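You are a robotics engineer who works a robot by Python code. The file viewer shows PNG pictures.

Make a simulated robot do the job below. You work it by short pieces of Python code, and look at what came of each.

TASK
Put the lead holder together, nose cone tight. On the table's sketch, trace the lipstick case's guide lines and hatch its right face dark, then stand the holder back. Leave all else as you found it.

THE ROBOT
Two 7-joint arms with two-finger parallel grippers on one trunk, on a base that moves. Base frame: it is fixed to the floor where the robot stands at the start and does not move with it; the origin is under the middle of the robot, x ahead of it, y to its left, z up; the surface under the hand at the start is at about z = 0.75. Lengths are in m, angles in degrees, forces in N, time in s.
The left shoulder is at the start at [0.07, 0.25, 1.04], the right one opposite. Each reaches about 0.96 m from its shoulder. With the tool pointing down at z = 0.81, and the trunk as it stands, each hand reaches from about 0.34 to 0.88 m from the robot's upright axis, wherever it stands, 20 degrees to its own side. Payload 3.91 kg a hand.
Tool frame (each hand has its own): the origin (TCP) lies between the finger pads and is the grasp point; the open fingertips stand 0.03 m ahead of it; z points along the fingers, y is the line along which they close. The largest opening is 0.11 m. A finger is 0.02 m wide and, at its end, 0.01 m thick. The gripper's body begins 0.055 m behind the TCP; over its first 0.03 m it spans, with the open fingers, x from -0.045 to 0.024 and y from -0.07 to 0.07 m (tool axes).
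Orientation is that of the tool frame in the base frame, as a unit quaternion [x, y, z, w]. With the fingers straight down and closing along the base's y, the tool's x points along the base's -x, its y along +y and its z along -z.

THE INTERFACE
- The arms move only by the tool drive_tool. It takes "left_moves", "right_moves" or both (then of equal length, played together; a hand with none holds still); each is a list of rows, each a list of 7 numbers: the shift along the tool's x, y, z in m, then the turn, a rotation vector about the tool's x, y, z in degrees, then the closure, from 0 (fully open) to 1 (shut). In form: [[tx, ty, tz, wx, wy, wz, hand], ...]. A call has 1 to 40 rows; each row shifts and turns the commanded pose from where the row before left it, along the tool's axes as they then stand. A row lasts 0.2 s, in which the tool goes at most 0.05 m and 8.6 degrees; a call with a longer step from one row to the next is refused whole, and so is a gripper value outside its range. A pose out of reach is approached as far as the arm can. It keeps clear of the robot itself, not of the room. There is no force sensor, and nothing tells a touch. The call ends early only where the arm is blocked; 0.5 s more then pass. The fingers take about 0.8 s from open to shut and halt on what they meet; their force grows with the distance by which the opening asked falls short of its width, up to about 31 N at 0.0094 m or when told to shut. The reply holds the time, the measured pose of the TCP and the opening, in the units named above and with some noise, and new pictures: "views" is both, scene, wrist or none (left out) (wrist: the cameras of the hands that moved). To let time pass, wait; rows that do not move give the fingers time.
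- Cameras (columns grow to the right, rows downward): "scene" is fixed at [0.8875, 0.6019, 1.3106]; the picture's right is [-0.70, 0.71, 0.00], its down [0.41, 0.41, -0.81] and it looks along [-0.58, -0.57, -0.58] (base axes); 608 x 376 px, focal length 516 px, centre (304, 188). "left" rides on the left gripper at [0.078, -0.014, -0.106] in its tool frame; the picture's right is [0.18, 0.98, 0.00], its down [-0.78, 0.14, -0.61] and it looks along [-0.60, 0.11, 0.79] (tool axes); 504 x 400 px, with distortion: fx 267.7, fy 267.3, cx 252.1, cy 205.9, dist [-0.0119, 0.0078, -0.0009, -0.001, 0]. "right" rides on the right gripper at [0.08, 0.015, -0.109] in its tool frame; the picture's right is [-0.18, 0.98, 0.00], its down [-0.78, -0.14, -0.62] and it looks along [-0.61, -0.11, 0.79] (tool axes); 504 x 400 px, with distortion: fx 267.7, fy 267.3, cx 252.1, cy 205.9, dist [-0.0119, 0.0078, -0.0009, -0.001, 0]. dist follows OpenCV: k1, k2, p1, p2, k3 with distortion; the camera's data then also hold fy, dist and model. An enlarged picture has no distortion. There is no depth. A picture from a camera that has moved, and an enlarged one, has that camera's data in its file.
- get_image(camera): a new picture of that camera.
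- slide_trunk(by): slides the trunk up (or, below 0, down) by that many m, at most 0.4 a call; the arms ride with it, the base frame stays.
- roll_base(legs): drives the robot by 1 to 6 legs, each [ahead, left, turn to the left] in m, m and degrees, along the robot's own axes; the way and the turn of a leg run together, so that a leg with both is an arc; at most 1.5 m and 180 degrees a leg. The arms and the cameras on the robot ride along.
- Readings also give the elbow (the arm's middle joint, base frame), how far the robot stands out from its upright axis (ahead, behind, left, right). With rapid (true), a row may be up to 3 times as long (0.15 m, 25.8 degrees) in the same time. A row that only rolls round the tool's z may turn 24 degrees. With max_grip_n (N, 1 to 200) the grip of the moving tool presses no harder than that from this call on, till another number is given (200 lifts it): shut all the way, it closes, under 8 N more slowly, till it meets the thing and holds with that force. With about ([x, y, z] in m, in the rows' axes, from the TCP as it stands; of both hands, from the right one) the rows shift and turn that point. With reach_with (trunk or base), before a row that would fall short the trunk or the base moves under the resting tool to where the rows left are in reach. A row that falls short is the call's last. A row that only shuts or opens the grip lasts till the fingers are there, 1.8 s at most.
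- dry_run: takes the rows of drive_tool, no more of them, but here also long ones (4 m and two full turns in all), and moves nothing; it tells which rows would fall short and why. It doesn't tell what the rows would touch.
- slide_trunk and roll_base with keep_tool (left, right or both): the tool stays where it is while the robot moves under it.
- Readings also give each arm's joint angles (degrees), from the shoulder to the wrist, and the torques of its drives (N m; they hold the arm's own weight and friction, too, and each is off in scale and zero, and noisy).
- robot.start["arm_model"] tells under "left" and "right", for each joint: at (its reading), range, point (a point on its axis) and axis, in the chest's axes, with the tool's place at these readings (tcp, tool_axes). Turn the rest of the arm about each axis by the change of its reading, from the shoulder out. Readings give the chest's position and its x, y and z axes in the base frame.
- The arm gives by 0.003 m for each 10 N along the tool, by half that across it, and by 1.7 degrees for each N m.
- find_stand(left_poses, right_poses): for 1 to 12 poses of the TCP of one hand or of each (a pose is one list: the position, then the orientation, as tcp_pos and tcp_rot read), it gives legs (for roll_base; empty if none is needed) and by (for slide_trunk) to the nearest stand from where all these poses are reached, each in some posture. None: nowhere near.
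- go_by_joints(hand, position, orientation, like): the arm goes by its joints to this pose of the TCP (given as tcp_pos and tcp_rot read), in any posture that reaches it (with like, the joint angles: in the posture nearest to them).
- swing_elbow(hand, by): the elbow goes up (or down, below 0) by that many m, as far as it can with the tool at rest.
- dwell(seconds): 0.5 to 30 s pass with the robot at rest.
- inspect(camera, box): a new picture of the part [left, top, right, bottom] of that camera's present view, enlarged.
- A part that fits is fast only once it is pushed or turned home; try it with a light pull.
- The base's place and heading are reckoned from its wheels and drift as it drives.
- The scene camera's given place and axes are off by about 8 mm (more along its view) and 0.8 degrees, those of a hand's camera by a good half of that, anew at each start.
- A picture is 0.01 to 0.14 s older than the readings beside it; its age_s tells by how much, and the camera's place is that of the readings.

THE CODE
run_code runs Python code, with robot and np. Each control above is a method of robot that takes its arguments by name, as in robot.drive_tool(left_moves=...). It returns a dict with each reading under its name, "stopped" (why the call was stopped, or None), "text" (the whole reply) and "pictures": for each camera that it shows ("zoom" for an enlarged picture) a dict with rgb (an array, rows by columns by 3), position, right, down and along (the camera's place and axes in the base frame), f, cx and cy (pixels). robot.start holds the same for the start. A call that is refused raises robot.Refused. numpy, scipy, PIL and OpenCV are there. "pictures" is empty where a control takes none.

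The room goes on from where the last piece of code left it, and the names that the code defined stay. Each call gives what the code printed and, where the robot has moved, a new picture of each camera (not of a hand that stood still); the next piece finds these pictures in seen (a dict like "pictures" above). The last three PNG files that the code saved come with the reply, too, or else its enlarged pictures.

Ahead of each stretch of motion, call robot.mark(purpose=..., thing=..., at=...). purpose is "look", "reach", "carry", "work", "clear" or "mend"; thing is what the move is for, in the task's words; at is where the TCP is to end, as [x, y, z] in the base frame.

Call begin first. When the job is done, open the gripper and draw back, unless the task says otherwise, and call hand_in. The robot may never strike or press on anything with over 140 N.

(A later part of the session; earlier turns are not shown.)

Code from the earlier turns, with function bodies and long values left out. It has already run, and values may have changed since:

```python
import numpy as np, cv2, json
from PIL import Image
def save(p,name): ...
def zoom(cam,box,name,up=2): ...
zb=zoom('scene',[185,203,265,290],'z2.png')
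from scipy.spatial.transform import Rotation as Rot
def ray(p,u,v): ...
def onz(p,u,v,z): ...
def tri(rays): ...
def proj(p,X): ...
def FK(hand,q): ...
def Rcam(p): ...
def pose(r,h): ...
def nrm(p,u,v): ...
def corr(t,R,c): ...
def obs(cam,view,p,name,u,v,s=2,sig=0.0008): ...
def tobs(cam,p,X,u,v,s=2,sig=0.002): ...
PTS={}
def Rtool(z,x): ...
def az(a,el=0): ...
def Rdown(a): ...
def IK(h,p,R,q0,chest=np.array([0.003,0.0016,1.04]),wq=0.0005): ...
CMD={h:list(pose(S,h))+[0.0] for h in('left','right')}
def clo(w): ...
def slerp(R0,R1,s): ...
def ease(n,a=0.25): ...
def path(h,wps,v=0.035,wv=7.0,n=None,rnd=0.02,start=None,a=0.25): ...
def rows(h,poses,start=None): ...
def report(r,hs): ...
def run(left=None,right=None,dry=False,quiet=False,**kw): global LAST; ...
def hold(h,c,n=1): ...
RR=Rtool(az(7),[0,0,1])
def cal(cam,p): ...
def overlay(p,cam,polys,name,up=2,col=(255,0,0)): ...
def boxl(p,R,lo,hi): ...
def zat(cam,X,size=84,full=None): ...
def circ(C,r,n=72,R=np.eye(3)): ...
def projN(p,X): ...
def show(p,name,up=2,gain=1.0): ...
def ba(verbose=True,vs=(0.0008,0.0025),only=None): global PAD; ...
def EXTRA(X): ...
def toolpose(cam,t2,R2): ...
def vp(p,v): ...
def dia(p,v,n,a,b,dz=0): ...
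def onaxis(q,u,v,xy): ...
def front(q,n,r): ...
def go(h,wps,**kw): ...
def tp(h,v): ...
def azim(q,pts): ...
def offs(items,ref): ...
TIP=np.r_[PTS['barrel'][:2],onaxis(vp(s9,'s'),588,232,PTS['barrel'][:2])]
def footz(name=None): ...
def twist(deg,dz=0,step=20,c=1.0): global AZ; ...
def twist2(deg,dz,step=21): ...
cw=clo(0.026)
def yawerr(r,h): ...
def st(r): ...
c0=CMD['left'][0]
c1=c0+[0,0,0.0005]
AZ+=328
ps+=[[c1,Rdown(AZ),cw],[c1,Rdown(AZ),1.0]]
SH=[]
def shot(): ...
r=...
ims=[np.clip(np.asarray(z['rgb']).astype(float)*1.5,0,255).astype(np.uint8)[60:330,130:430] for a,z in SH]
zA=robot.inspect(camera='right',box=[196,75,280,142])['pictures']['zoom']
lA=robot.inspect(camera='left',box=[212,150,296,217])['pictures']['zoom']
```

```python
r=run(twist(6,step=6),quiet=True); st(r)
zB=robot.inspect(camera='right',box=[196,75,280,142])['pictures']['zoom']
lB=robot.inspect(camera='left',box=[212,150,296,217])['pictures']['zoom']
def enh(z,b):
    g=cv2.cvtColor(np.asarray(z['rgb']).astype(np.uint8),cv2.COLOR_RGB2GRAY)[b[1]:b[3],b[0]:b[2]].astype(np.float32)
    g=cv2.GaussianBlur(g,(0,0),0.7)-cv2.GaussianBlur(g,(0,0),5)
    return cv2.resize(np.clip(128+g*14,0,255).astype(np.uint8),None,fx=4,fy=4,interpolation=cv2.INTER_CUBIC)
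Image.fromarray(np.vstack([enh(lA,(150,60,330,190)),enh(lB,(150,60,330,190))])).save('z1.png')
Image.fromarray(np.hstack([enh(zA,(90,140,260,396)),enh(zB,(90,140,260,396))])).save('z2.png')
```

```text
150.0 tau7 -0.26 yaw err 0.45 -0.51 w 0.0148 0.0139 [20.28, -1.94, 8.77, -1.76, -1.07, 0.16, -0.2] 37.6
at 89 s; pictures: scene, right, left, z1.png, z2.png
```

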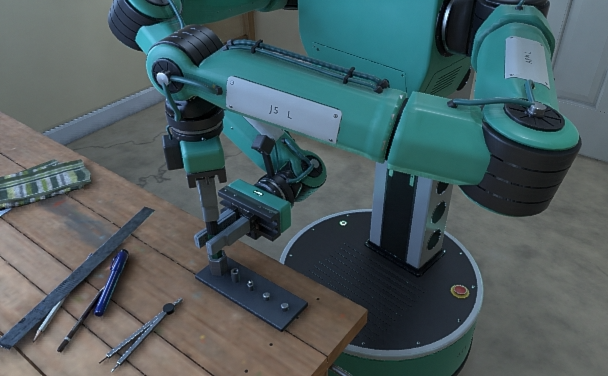

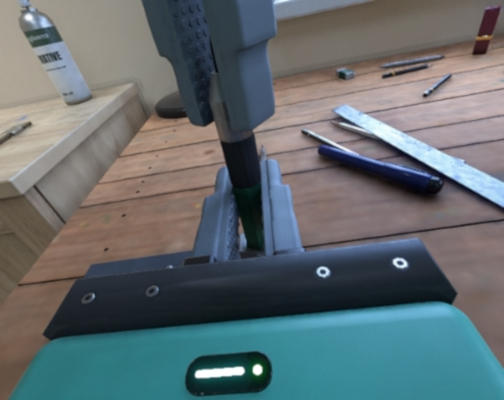

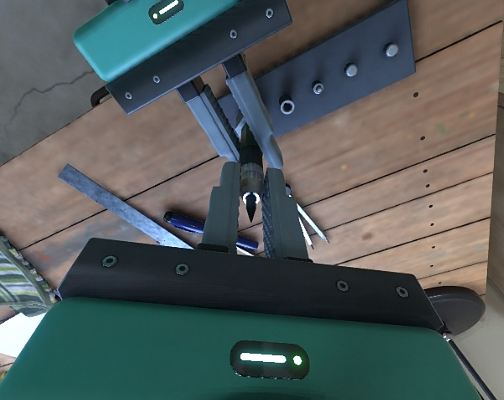

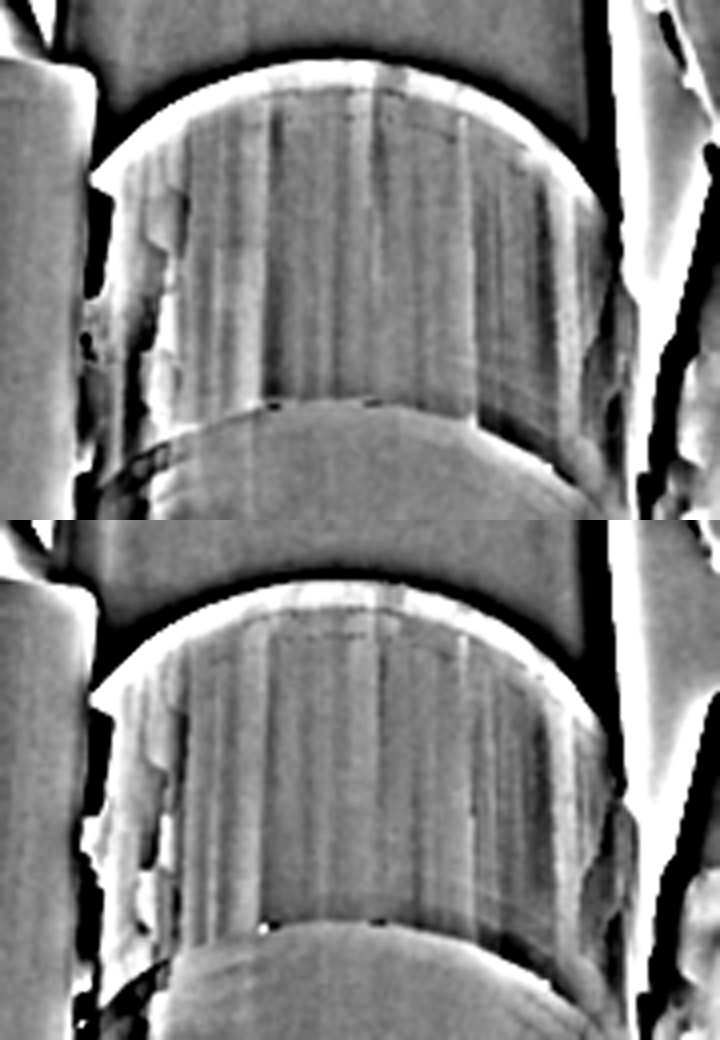

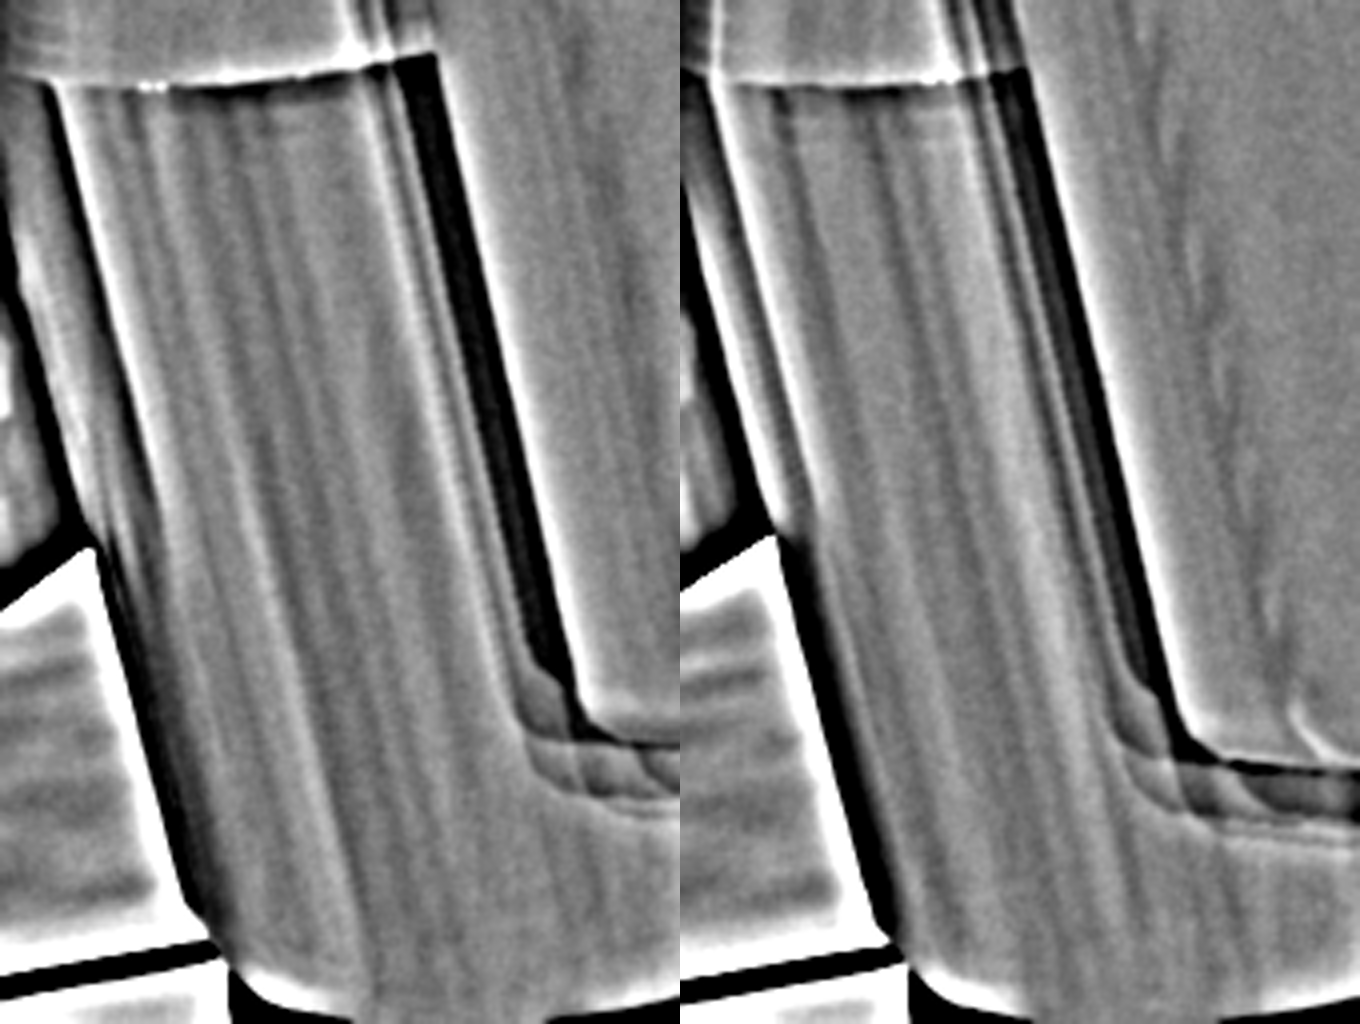

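```python
def prof(z):
    g=cv2.cvtColor(np.asarray(z['rgb']).astype(np.uint8),cv2.COLOR_RGB2GRAY).astype(np.float32)
    s=g[110:155,195:290].mean(0); d=np.abs(np.gradient(s)); return d
LS=[lB]
for k in range(3):
    r=run(twist(12,step=6),quiet=True); st(r)
    LS.append(robot.inspect(camera='left',box=[212,150,296,217])['pictures']['zoom'])
    if r['left_joint torques'][6]<-0.45 or r['right_gripper_width']>0.0143: break
Image.fromarray(np.vstack([enh(z,(150,90,330,170)) for z in LS])).save('z1.png')
footz('z2.png')
```

```text
138.0 tau7 -0.22 yaw err 0.67 -0.68 w 0.0148 0.0139 [20.56, -1.88, 8.14, -1.77, -1.02, 0.1, -0.26] 25.8
126.0 tau7 -0.21 yaw err 0.77 -0.68 w 0.0149 0.0139 [21.16, -1.55, 8.29, -1.56, -1.08, 0.09, -0.13] 13.8
114.0 tau7 -0.32 yaw err 0.65 -0.76 w 0.0153 0.0139 [21.98, -0.54, 8.26, -2.17, -1.0, 0.3, -0.22] 1.8
at 91 s; pictures: scene, right, left, z1.png, z2.png
```

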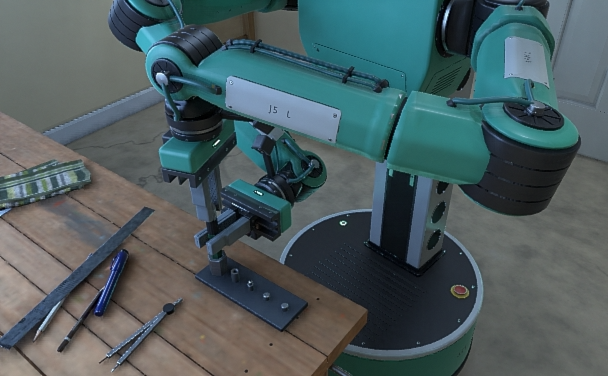

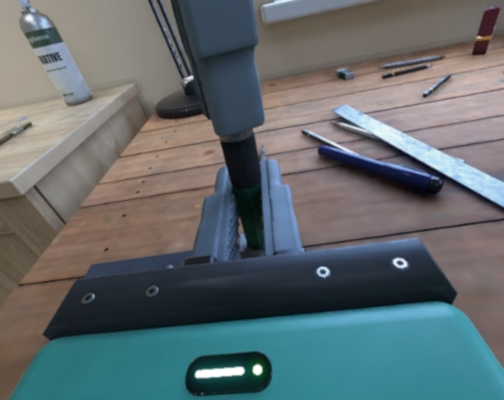

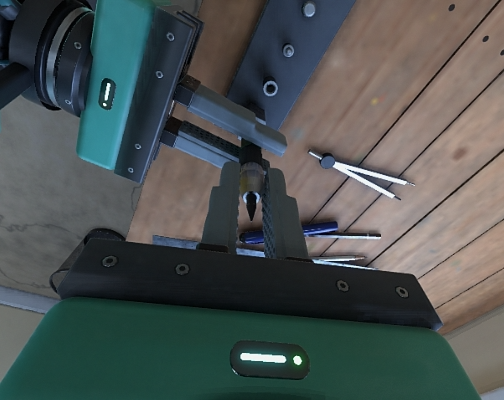

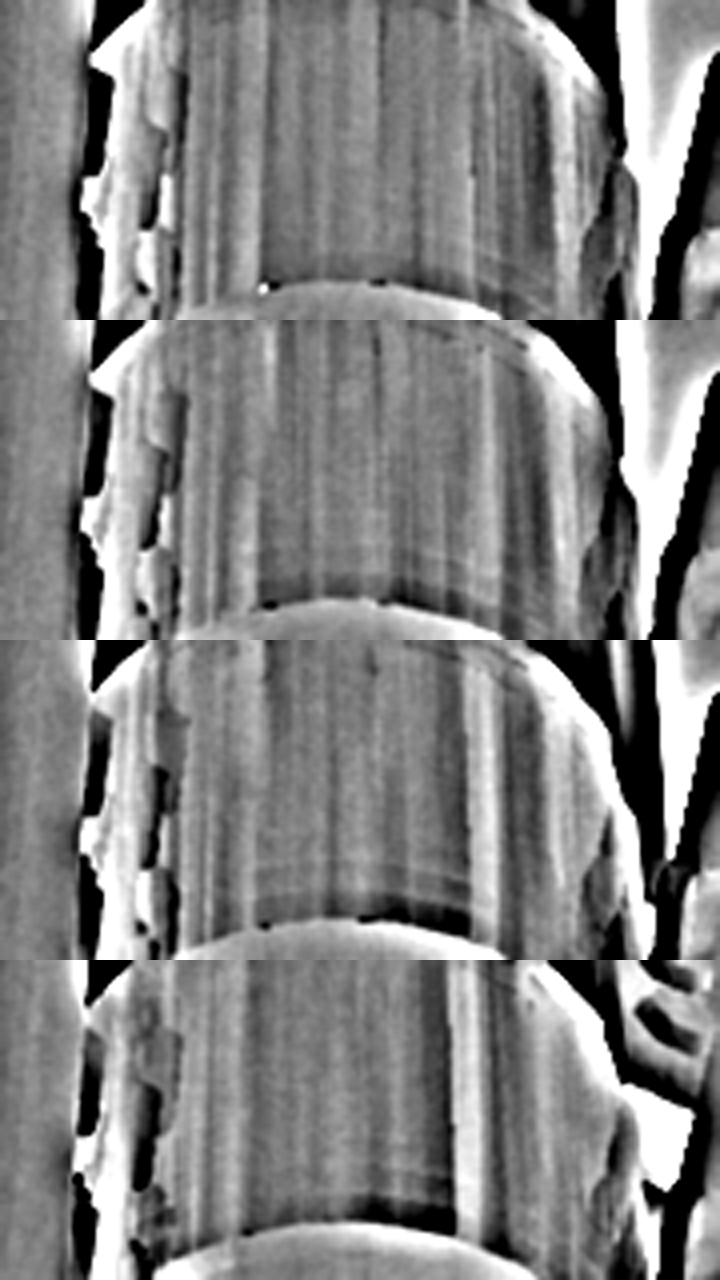

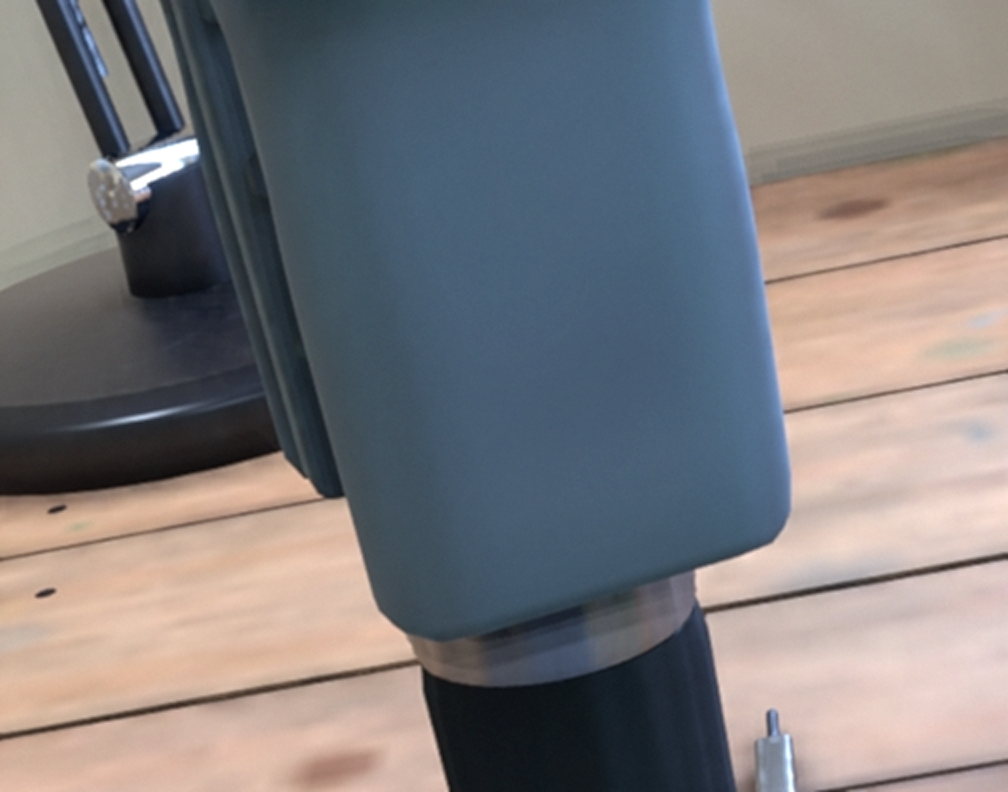

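```python
LS=[LS[-1]]
for k in range(2):
    r=run(twist(8,step=4),quiet=True); st(r)
    LS.append(robot.inspect(camera='left',box=[212,150,296,217])['pictures']['zoom'])
    if r['left_joint torques'][6]<-0.5 or r['right_gripper_width']>0.0145: break
Image.fromarray(np.vstack([enh(z,(150,70,330,170)) for z in LS])).save('z1.png')
```

```text
106.0 tau7 -0.23 yaw err 0.42 -0.43 w 0.0158 0.0139 [20.97, -0.92, 7.67, -1.98, -0.85, 0.09, -0.26] -6.3
98.0 tau7 -0.17 yaw err 0.28 -0.43 w 0.0159 0.0139 [22.0, -0.12, 8.13, -2.49, -0.75, -0.02, -0.16] -14.4
at 93 s; pictures: scene, right, left, z1.png
```

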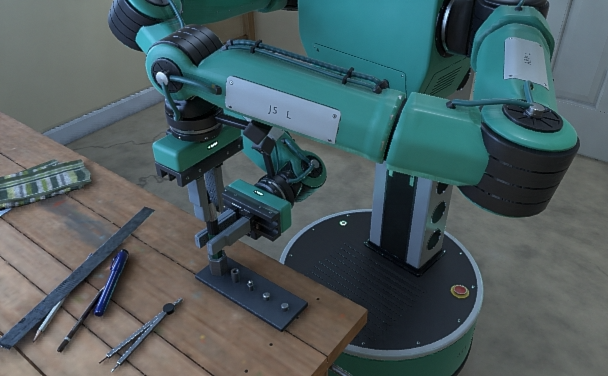

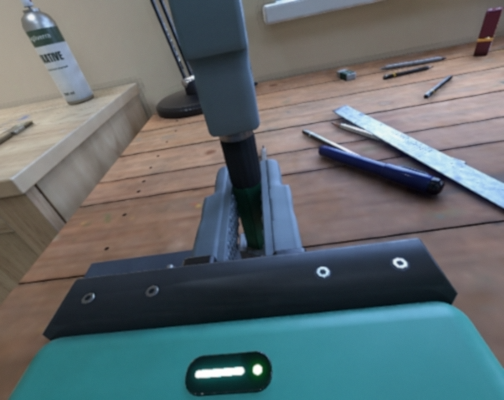

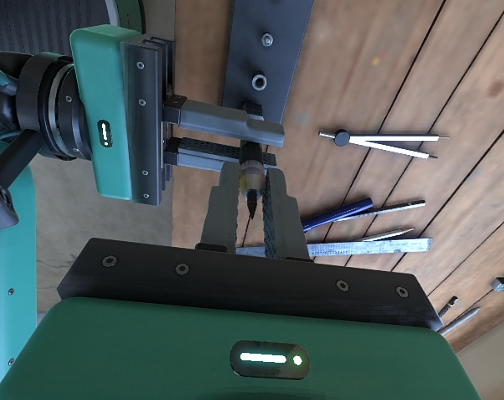

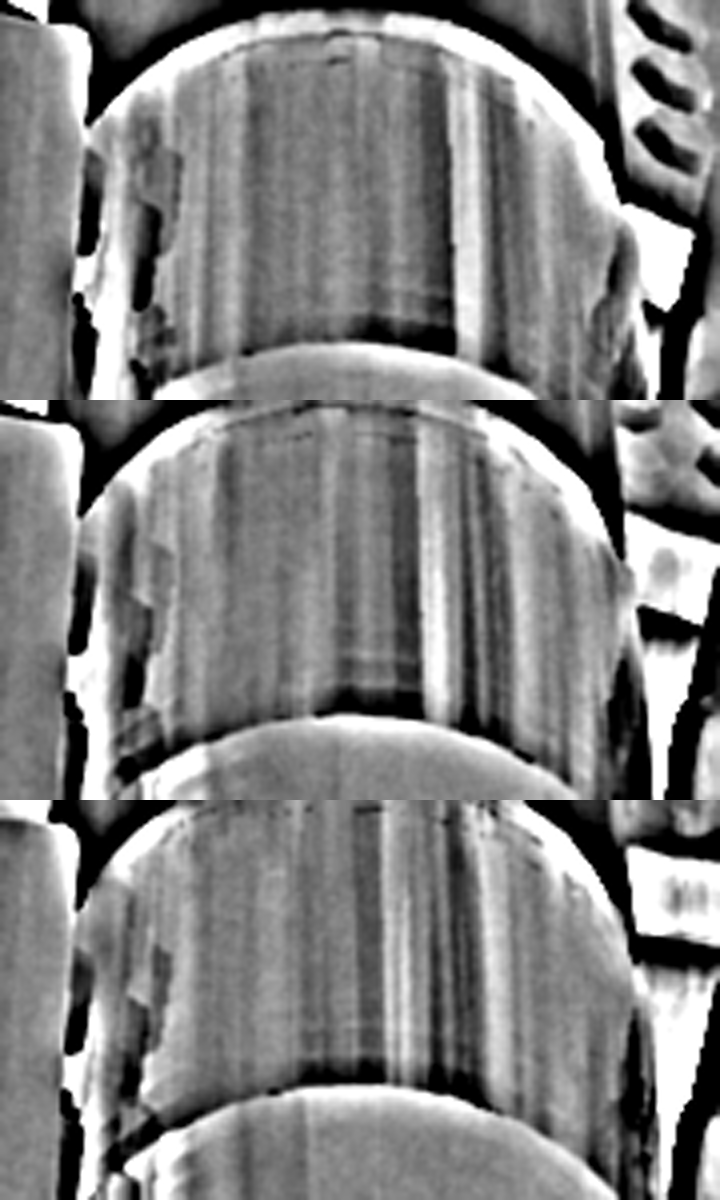

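```python
robot.mark(purpose='clear',thing='nose cone',at=[0.585,0.2,1.03])
cw=clo(0.032)
r=run(hold('left',cw,1),views='both'); report(r,['right'])
HOME_R=[CMD['right'][0].copy(),CMD['right'][1].copy()]
r21a=robot.inspect(camera='right',box=[175,135,330,258])['pictures']['zoom']; show(r21a,'z1.png',gain=1.3)
r21b=robot.inspect(camera='right',box=[130,0,330,159])['pictures']['zoom']; show(r21b,'z2.png',gain=1.3)
s21=zat('scene',np.array([0.587,0.11,0.80]),size=130); show(s21,'z3.png',gain=1.4)
def Rroll(a): return RR@Rot.from_rotvec([0,0,np.radians(a)]).as_matrix()
c0=CMD['left'][0]; RL=Rdown(187)
pl=go('left',[(np.r_[c0[:2],0.955],Rdown(AZ),cw),(np.array([0.587,0.18,1.0]),Rdown(125),cw),(np.array([0.58,0.17,1.05]),RL,cw)],v=0.025,wv=7.8)
h0=HOME_R[0]; HO=np.array([0.565,0.03,0.925])
pr_=go('right',[(h0+[0,0,0.042],RR,1.0,0.011),(HO,Rroll(48),1.0)],v=0.02,wv=7.8)
pr_=hold('right',1.0,6)+pr_+[[HO,Rroll(a),1.0] for a in (62,82,104,126,148,166,176,180)]
print(len(pl),len(pr_)); print(np.array([np.r_[a[0],b[0]] for a,b in zip(pl,pr_)]))
r=run(pl,pr_,dry=True)
```

```text
left p [0.5874 0.1089 0.8967] err mm [-0.4 -1.1  1.2] deg [-0.1   0.24  0.28] w 0.0317 
   q [89.1, 30.7, -80.4, 98.0, 90.3, -99.1, -14.5] tau [24.42, 0.09, 10.89, 0.1, 0.09, 0.0, -0.05] elb [0.4235, 0.4362, 1.029]
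t 93.5 stopped None chest [0.0044, 0.0017, 1.0328]
right p [0.5787 0.1106 0.8214] err mm [-1.4  0.1 -0.8] deg [-0.09  0.08 -0.11] w 0.0139 
   q [95.6, -6.4, -128.3, 103.8, 4.0, -100.0, -50.3] tau [21.7, 0.26, 7.9, -2.49, -0.63, -0.48, -0.03] elb [0.4665, -0.1897, 1.055]
t 93.5 stopped None chest [0.0044, 0.0017, 1.0328]
17 27
[[0.5878 0.11   0.9    0.5801 0.1105 0.8222]
 [0.5878 0.11   0.913  0.5801 0.1105 0.8222]
 [0.5878 0.11   0.9328 0.5801 0.1105 0.8222]
 [0.5877 0.1125 0.9551 0.5801 0.1105 0.8222]
 [0.5875 0.1313 0.9687 0.5801 0.1105 0.8222]
 [0.5873 0.1513 0.9815 0.5801 0.1105 0.8222]
 [0.5871 0.1713 0.9944 0.5801 0.1105 0.8246]
 [0.5865 0.1793 1.0035 0.5801 0.1105 0.8315]
 [0.5856 0.1781 1.0097 0.5801 0.1105 0.8411]
 [0.5848 0.1768 1.016  0.5801 0.1105 0.8513]
 [0.5839 0.1756 1.0222 0.5801 0.1103 0.8616]
 [0.583  0.1743 1.0284 0.5784 0.1013 0.8711]
 [0.5822 0.1731 1.0346 0.5761 0.0891 0.8803]
 [0.5813 0.1719 1.0406 0.5738 0.0769 0.8896]
 [0.5806 0.1709 1.0456 0.5715 0.0647 0.8988]
 [0.5802 0.1702 1.0489 0.5692 0.0524 0.908 ]
 [0.58   0.17   1.05   0.5671 0.041  0.9167]]
27 rows; every row is in reach
at 94 s; pictures: scene, right, left, z1.png, z2.png, z3.png
```

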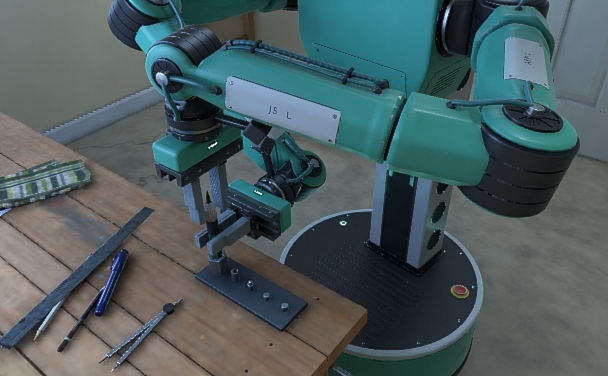

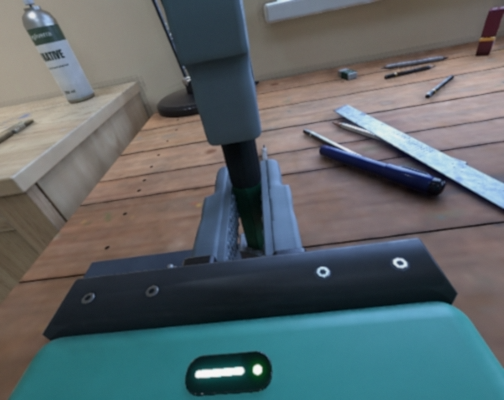

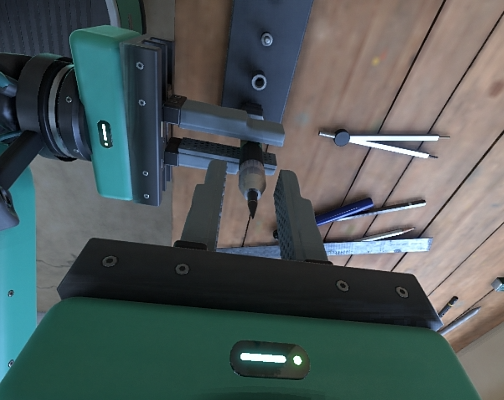

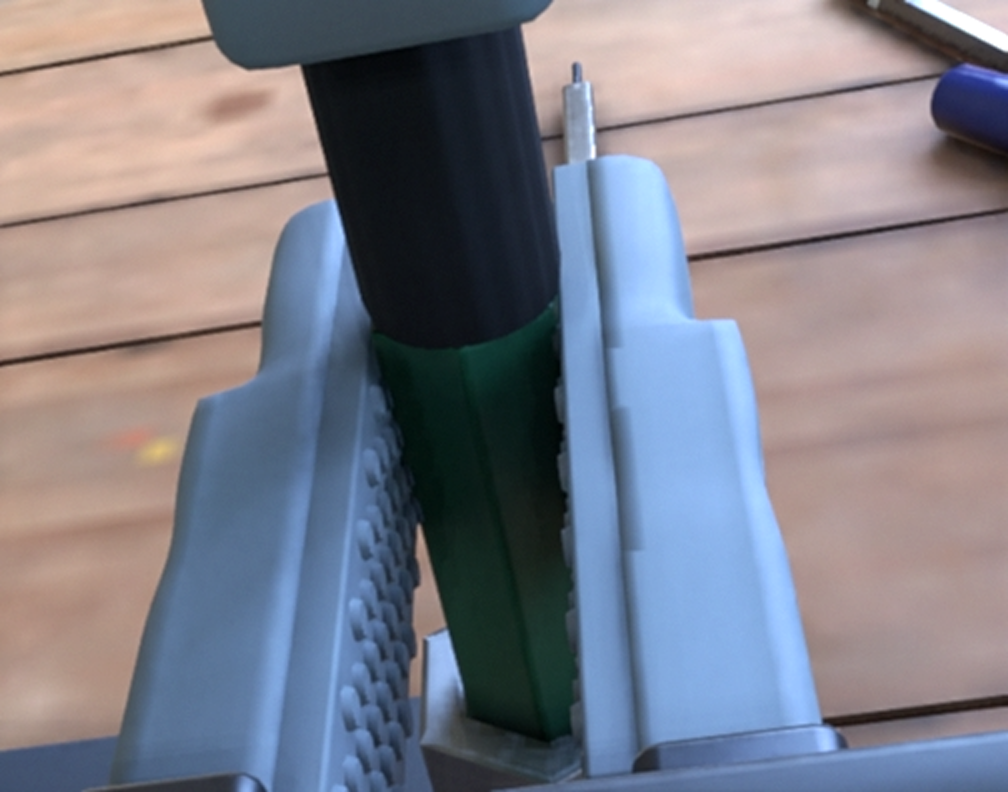

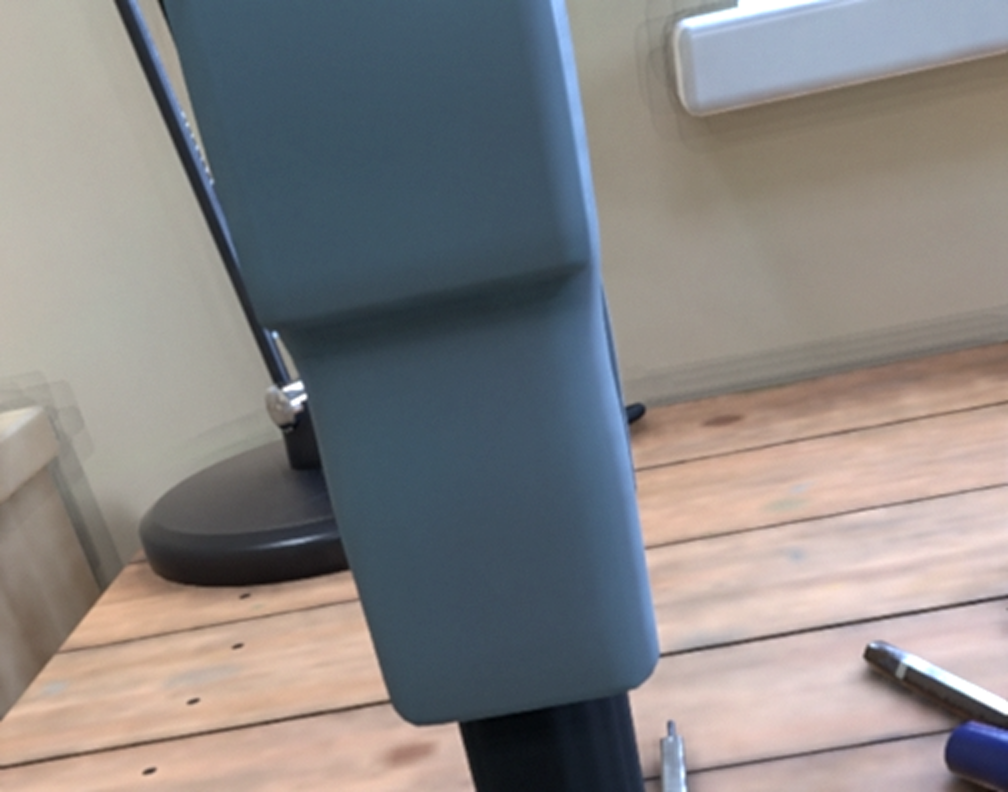

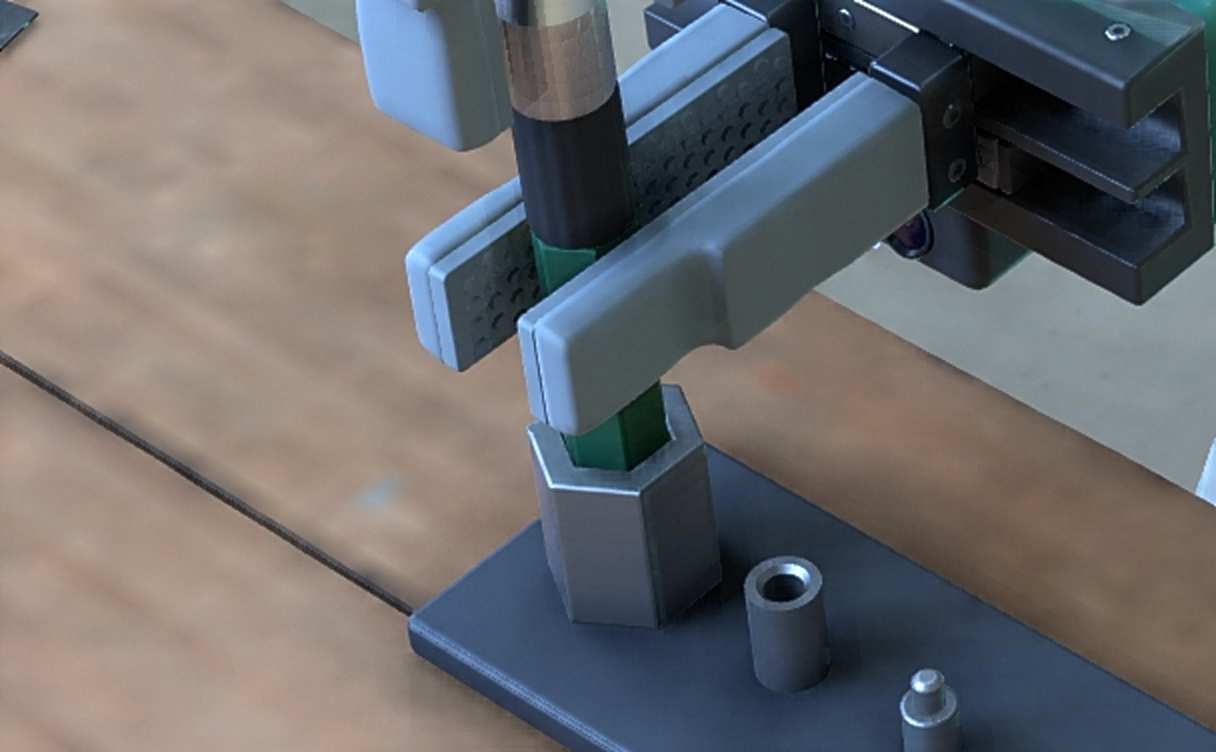

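```python
robot.mark(purpose='work',thing='try the lead with a light pull',at=[0.588,0.11,0.922])
c0=CMD['left'][0]; Rz=Rdown(AZ); g=c0+[0,0,0.0235]
cl2=clo(0.0025)
r=run(go('left',[(g,Rz,cw)],n=3)+[[g,Rz,cl2]],max_grip_n=8)
a=zat('scene',TIP+[0,0,-0.02]); 
r=run([[g+[0,0,0.0015],Rz,cl2],[g+[0,0,0.003],Rz,cl2]]); report(r,['right'])
b=zat('scene',TIP+[0,0,-0.02]); 
Image.fromarray(cv2.resize(np.clip(np.hstack([np.asarray(z['rgb'])[:,180:430] for z in(a,b)])*1.4,0,255).astype(np.uint8),None,fx=2.4,fy=2.4,interpolation=cv2.INTER_CUBIC)).save('z1.png')
```

```text
left p [0.5875 0.109  0.9187] err mm [-0.3 -1.  -0.3] deg [-0.1   0.24  0.28] w 0.0047 
   q [90.7, 30.5, -79.7, 97.5, 92.0, -100.4, -14.3] tau [24.04, -0.54, 10.47, 1.01, 0.41, 0.1, -0.01] elb [0.4225, 0.4367, 1.0448]
t 96.8 stopped None chest [0.0047, -0.0002, 1.0376]
left p [0.5872 0.1092 0.9196] err mm [-0.6 -0.8 -2.4] deg [-0.18  0.31  0.28] w 0.0047 
   q [90.8, 30.5, -79.6, 97.4, 92.1, -100.5, -14.5] tau [27.85, -0.39, 12.29, 0.15, 0.23, -0.11, -0.07] elb [0.4225, 0.4367, 1.0448]
t 97.6 stopped None chest [0.0047, -0.0002, 1.0376]
right p [0.5797 0.1111 0.8218] err mm [-0.4  0.6 -0.4] deg [ 0.   -0.    0.13] w 0.0139 
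   q [95.2, -6.6, -128.6, 103.5, 3.7, -100.1, -50.1] tau [20.21, 0.37, 7.47, -1.45, -0.05, 0.03, -0.15] elb [0.4686, -0.1879, 1.0587]
t 97.6 stopped None chest [0.0047, -0.0002, 1.0376]
at 98 s; pictures: scene, right, left, z1.png
```

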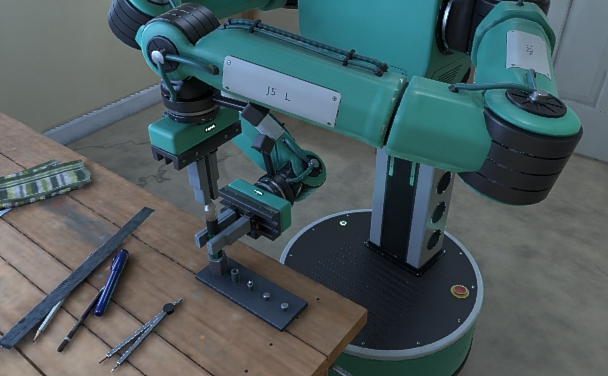

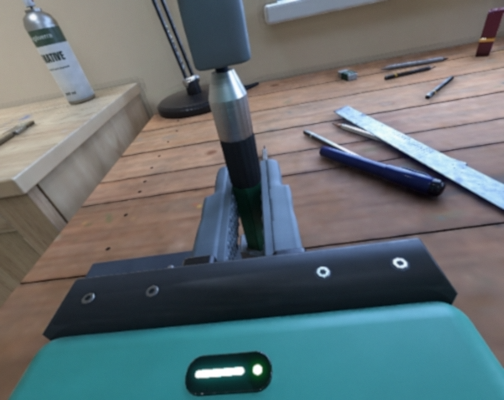

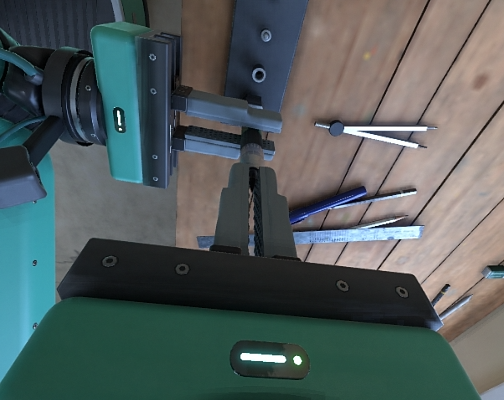

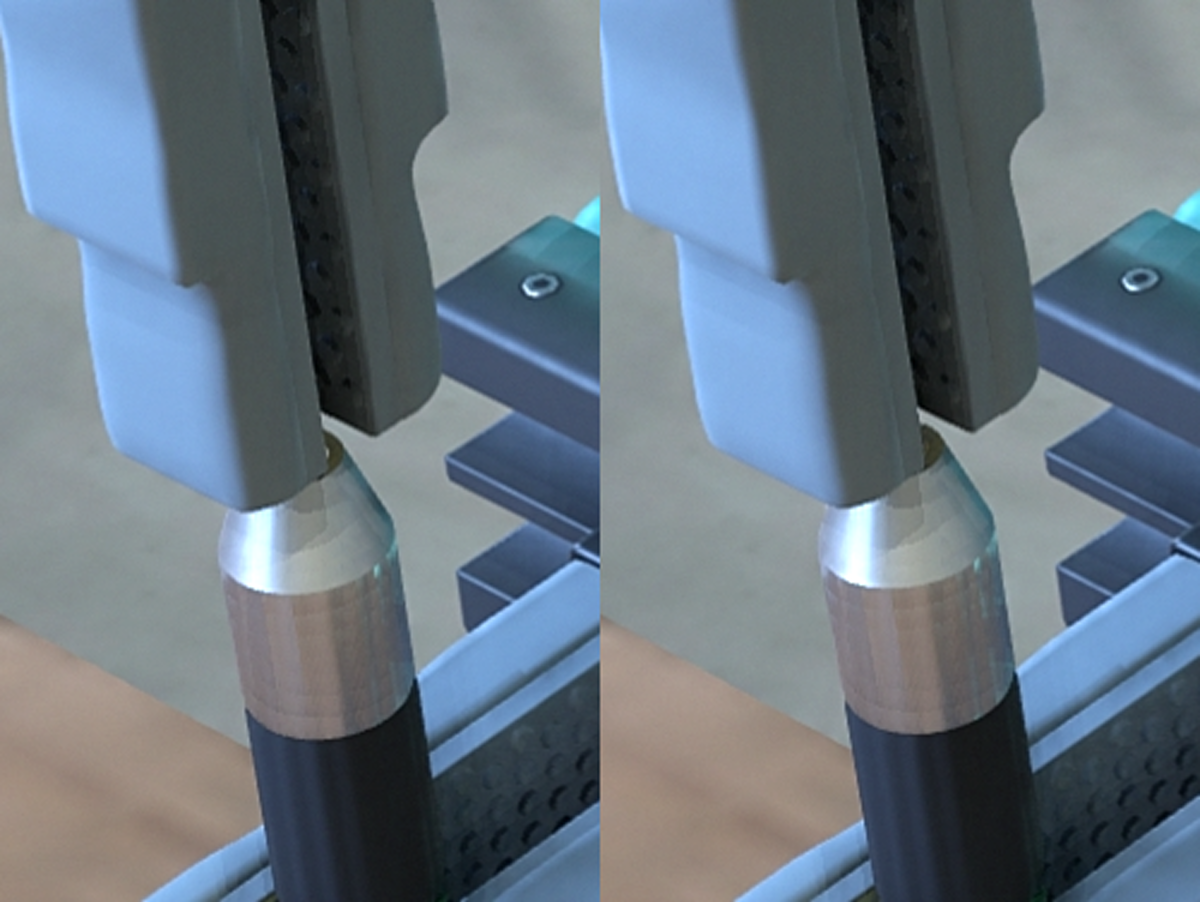

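```python
robot.mark(purpose='clear',thing='lead',at=[0.58,0.17,1.05])
c0=CMD['left'][0]
run([[c0+[0,0,-0.002],Rz,cw]],quiet=True,max_grip_n=200)
robot.mark(purpose='carry',thing='lead holder out of its stand, point down, to the left hand',at=[float(x) for x in HO])
pl=go('left',[(np.r_[c0[:2],0.955],Rz,cw),(np.array([0.587,0.18,1.0]),Rdown(125),cw),(np.array([0.58,0.17,1.05]),RL,cw)],v=0.025,wv=7.8)
pr_=go('right',[(h0+[0,0,0.042],RR,1.0,0.011),(HO,Rroll(48),1.0)],v=0.02,wv=7.8)
pr_=hold('right',1.0,5)+pr_+[[HO,Rroll(a),1.0] for a in (62,82,104,126,148,166,176,180)]
print(len(pl),len(pr_))
r=run(pl,pr_,views='both',max_grip_n=200)
```

```text
16 26
left p [0.5786 0.1691 1.0489] err mm [-1.4 -0.9 -1.1] deg [-0.01  0.11  0.11] w 0.0318 
   q [109.8, 36.6, -87.2, 94.9, 107.3, -103.0, 67.9] tau [22.92, -3.16, 9.51, -2.22, 0.09, 0.09, -0.04] elb [0.3821, 0.4713, 1.1538]
right p [0.5651 0.0279 0.925 ] err mm [ 0.1 -2.1  0. ] deg [ 0.16  0.01 -0.19] w 0.0139 
   q [54.4, 17.0, -76.0, 121.7, -28.7, -88.7, 71.6] tau [18.64, -1.72, 7.73, 2.82, -0.69, 0.57, 0.0] elb [0.3869, -0.3491, 0.8166]
t 103.9 stopped None chest [0.0038, 0.0004, 1.0398]
at 104 s; pictures: scene, right, left
```

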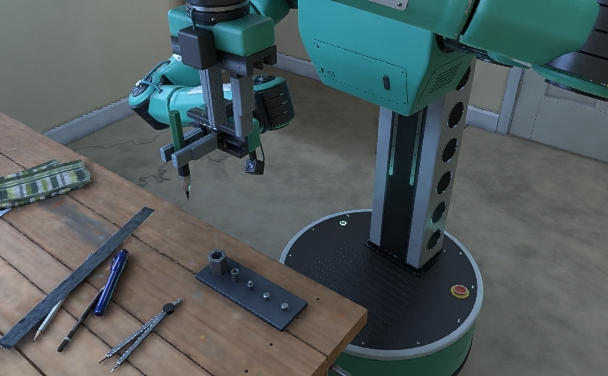

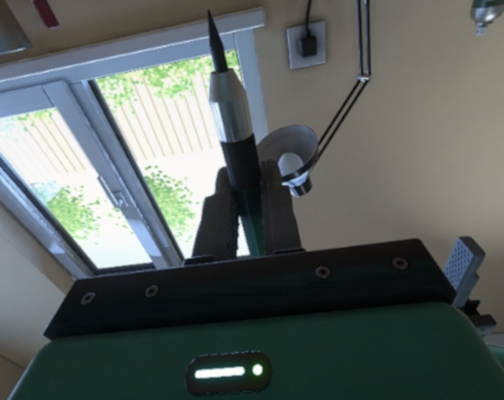

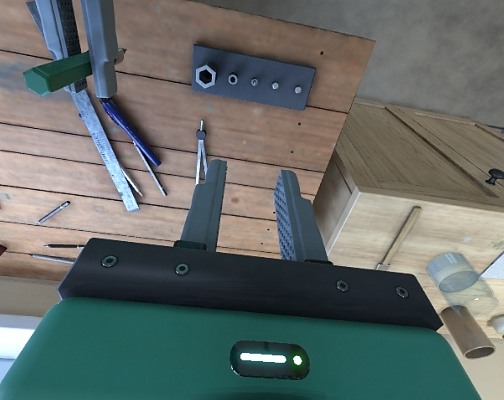

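```python
l22a=robot.inspect(camera='left',box=[10,20,140,123])['pictures']['zoom']; show(l22a,'z1.png',gain=1.4)
l22b=robot.inspect(camera='left',box=[180,20,340,147])['pictures']['zoom']; show(l22b,'z2.png',gain=1.3)
s22=robot.inspect(camera='scene',box=[100,100,270,206])['pictures']['zoom']; show(s22,'z3.png',gain=1.4)
```

```text
at 104 s; pictures: z1.png, z2.png, z3.png
```

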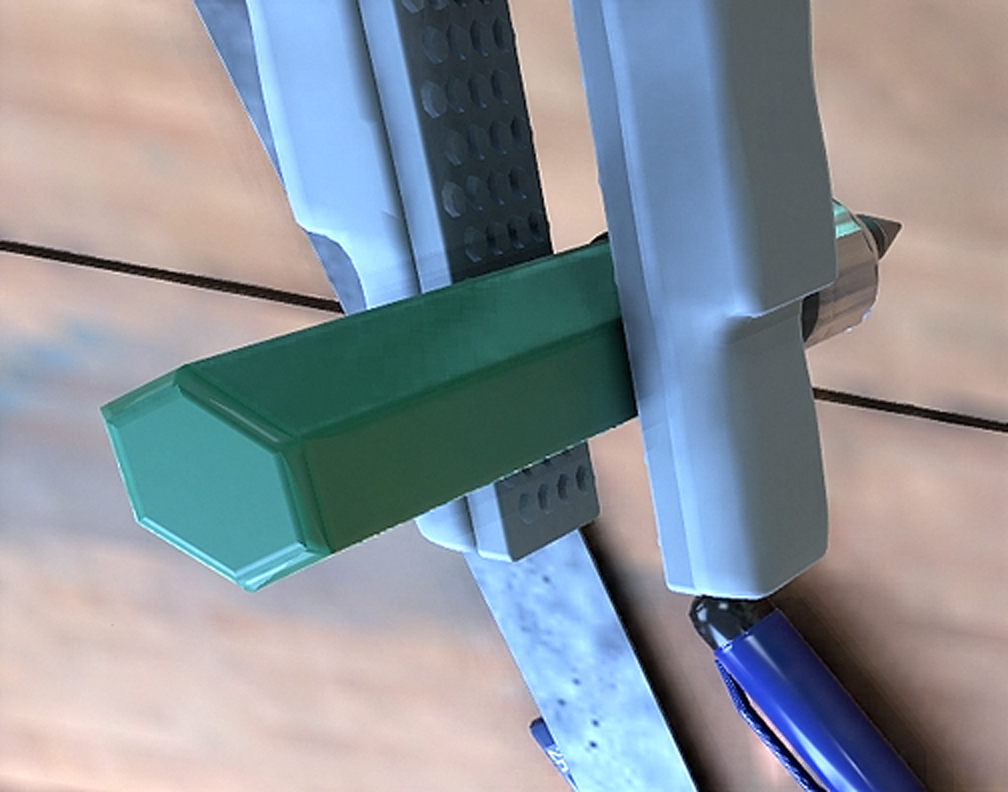

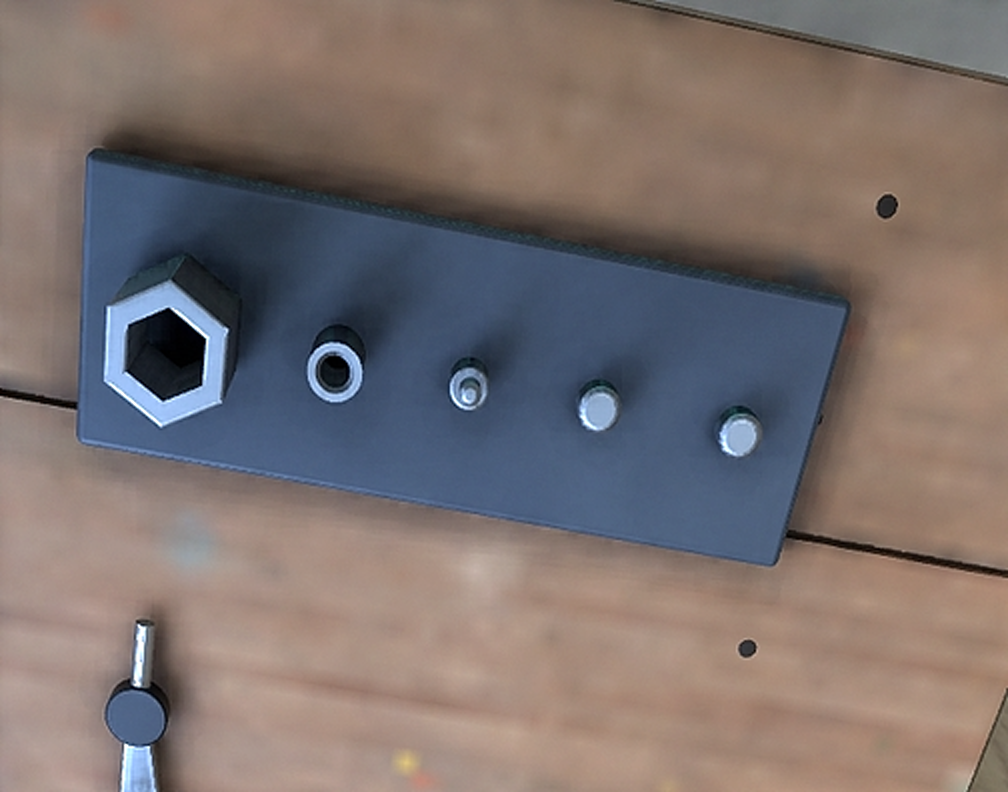

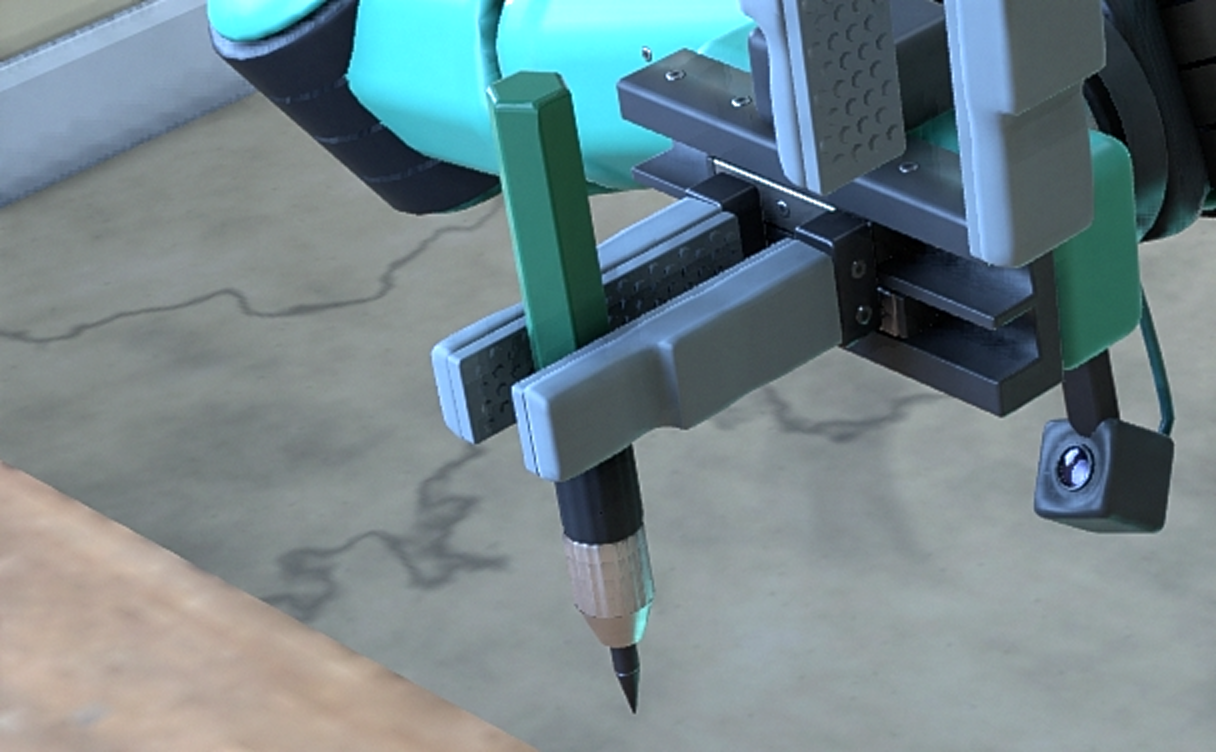

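```python
for n,a in dict(lsock=(335,371),pin=(469,392),pegB=(599,409),pegA=(740,436),nail1=(887,206),nail3=(747,648),h187=(169,279),h127=(229,329),h247=(106,306),h307=(104,379),h7=(161,427),h67=(223,402)).items(): obs('left','l22',l22b,n,*a,sig=0.001)
obs('scene','s',zb,'h7',478,500,sig=0.0015); obs('scene','s',zb,'h67',560,505,sig=0.0015)
obs('left','l22',l22a,'butt',207,481,sig=0.002); obs('scene','s',s22,'butt',528,85,sig=0.001)
obs('left','l22',l22a,'tip',902,224,sig=0.001); obs('scene','s',s22,'tip',634,712,sig=0.001)
ba(only=['butt','tip','h187','h7','barrel'])
d=PTS['tip']-PTS['butt']; print(d,np.linalg.norm(d))
p,R=tp('left','l22'); print(p,(p-CMD['left'][0])*1000,np.degrees(Rot.from_matrix(R@CMD['left'][1].T).as_rotvec()))
```

```text
left [0.09 0.09 0.33] [ -0.34  -3.39 -14.61] sd [0.12 0.12 0.11] [0.38 0.44 0.64]
right [-0.2   0.24 -0.17] [ 0.04 -4.07 -5.74] sd [0.18 0.15 0.12] [0.47 0.62 0.67]
scene [ 0.01 -0.47  0.42] [-3.35  1.08 -3.96] sd [0.37 0.29 0.2 ] [3.79 4.9  2.6 ]
pad [0.0001 0.9011 0.0339]
barrel [0.5874 0.11   0.8671] [0.47 0.39 0.66]
butt [0.5717 0.0286 0.9892] [0.75 0.96 1.35]
h187 [0.5733 0.1082 0.788 ] [0.47 0.4  0.86]
h7 [0.6019 0.1121 0.788 ] [0.65 0.55 1.58]
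tip [0.5728 0.0299 0.8398] [0.63 0.68 1.47]
worst [('left', 'tool', [-0.16, 0.73]), ('l6', 'collet', [-0.64, 0.13]), ('s', 'h307', [-0.07, -0.56]), ('left', 'tool', [-0.38, -0.4]), ('l22', 'pin', [0.12, 0.52]), ('left', 'tool', [0.51, -0.02]), ('right', 'tool', [-0.07, -0.5]), ('left', 'tool', [-0.46, -0.16])]
views {'l0': ([-0.04, -0.02, -0.03], [-0.05, -0.14, 0.22]), 'l1': ([-0.03, -0.08, -0.01], [0.93, -0.6, 1.18]), 'l11': ([0.02, 0.07, 0.1], [-0.74, 0.71, -0.05]), 'l12': ([-0.04, -0.03, -0.04], [0.46, -0.41, -0.1]), 'l16': ([0.12, 0.02, -0.02], [-0.89, 1.15, 0.34]), 'l17': ([0.05, -0.0, 0.02], [-0.05, 0.52, 0.23]), 'l2': ([-0.01, 0.03, 0.01], [0.43, 1.13, -0.47]), 'l22': ([-0.02, 0.03, 0.11], [0.03, 0.28, -0.55]), 'l3': ([-0.03, 0.0, -0.04], [0.21, -0.38, -0.14]), 'l6': ([0.02, 0.01, 0.01], [-0.13, -0.38, -0.37]), 'l7': ([0.02, 0.1, 0.03], [-0.8, -0.3, -0.22]), 'r0': ([0.05, -0.08, -0.05], [0.12, 0.28, 0.17]), 'r1': ([-0.05, -0.02, -0.08], [0.26, -0.71, 0.22]), 'r18': ([-0.1, -0.0, -0.05], [0.09, -0.87, -0.29])}
[ 0.0012  0.0013 -0.1494] 0.14944830008967716
[0.5807 0.1688 1.05  ] [ 0.6833 -1.2047  0.0029] [0.0841 0.0577 0.1088]
at 104 s; pictures: none, as the robot has not moved
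```

```python
gh=np.array([0.5716,0.0298,0.9718])
robot.mark(purpose='reach',thing='butt of the lead holder',at=[float(x) for x in gh])
pl=go('left',[(gh+[0,0,0.07],RL,cw),(gh,RL,cw,0.015)],v=0.03)
print(np.array([x[0] for x in pl]))
r=run(pl,views='both'); report(r,['right'])
l23a=robot.inspect(camera='left',box=[180,105,330,255])['pictures']['zoom']; show(l23a,'z1.png',gain=1.4)
s23=robot.inspect(camera='scene',box=[100,100,270,206])['pictures']['zoom']; show(s23,'z3.png',gain=1.4)
```

```text
[[0.5796 0.1627 1.0496]
 [0.5784 0.1426 1.0484]
 [0.5767 0.1152 1.0468]
 [0.575  0.0869 1.0451]
 [0.5733 0.0585 1.0435]
 [0.5718 0.0327 1.0407]
 [0.5716 0.0298 1.0277]
 [0.5716 0.0298 1.0135]
 [0.5716 0.0298 0.9993]
 [0.5716 0.0298 0.9855]
 [0.5716 0.0298 0.9755]
 [0.5716 0.0298 0.9718]]
left p [0.5738 0.0301 0.9707] err mm [ 2.2  0.3 -1.1] deg [-0.01  0.11  0.11] w 0.0318 
   q [104.1, 21.1, -90.0, 93.2, 103.4, -94.4, 79.7] tau [25.45, -0.78, 10.19, -1.99, 0.12, 0.02, -0.01] elb [0.4386, 0.3786, 1.1313]
t 107.0 stopped None chest [0.004, -0.0, 1.0399]
right p [0.5651 0.0276 0.9247] err mm [ 0.1 -2.4 -0.3] deg [ 0.    0.   -0.19] w 0.0139 
   q [54.4, 17.0, -76.1, 121.7, -28.7, -88.7, 71.5] tau [18.42, -2.99, 7.71, 2.55, -0.96, 0.39, 0.04] elb [0.3869, -0.3491, 0.8166]
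t 107.0 stopped None chest [0.004, -0.0, 1.0399]
at 107 s; pictures: scene, right, left, z1.png, z3.png
```

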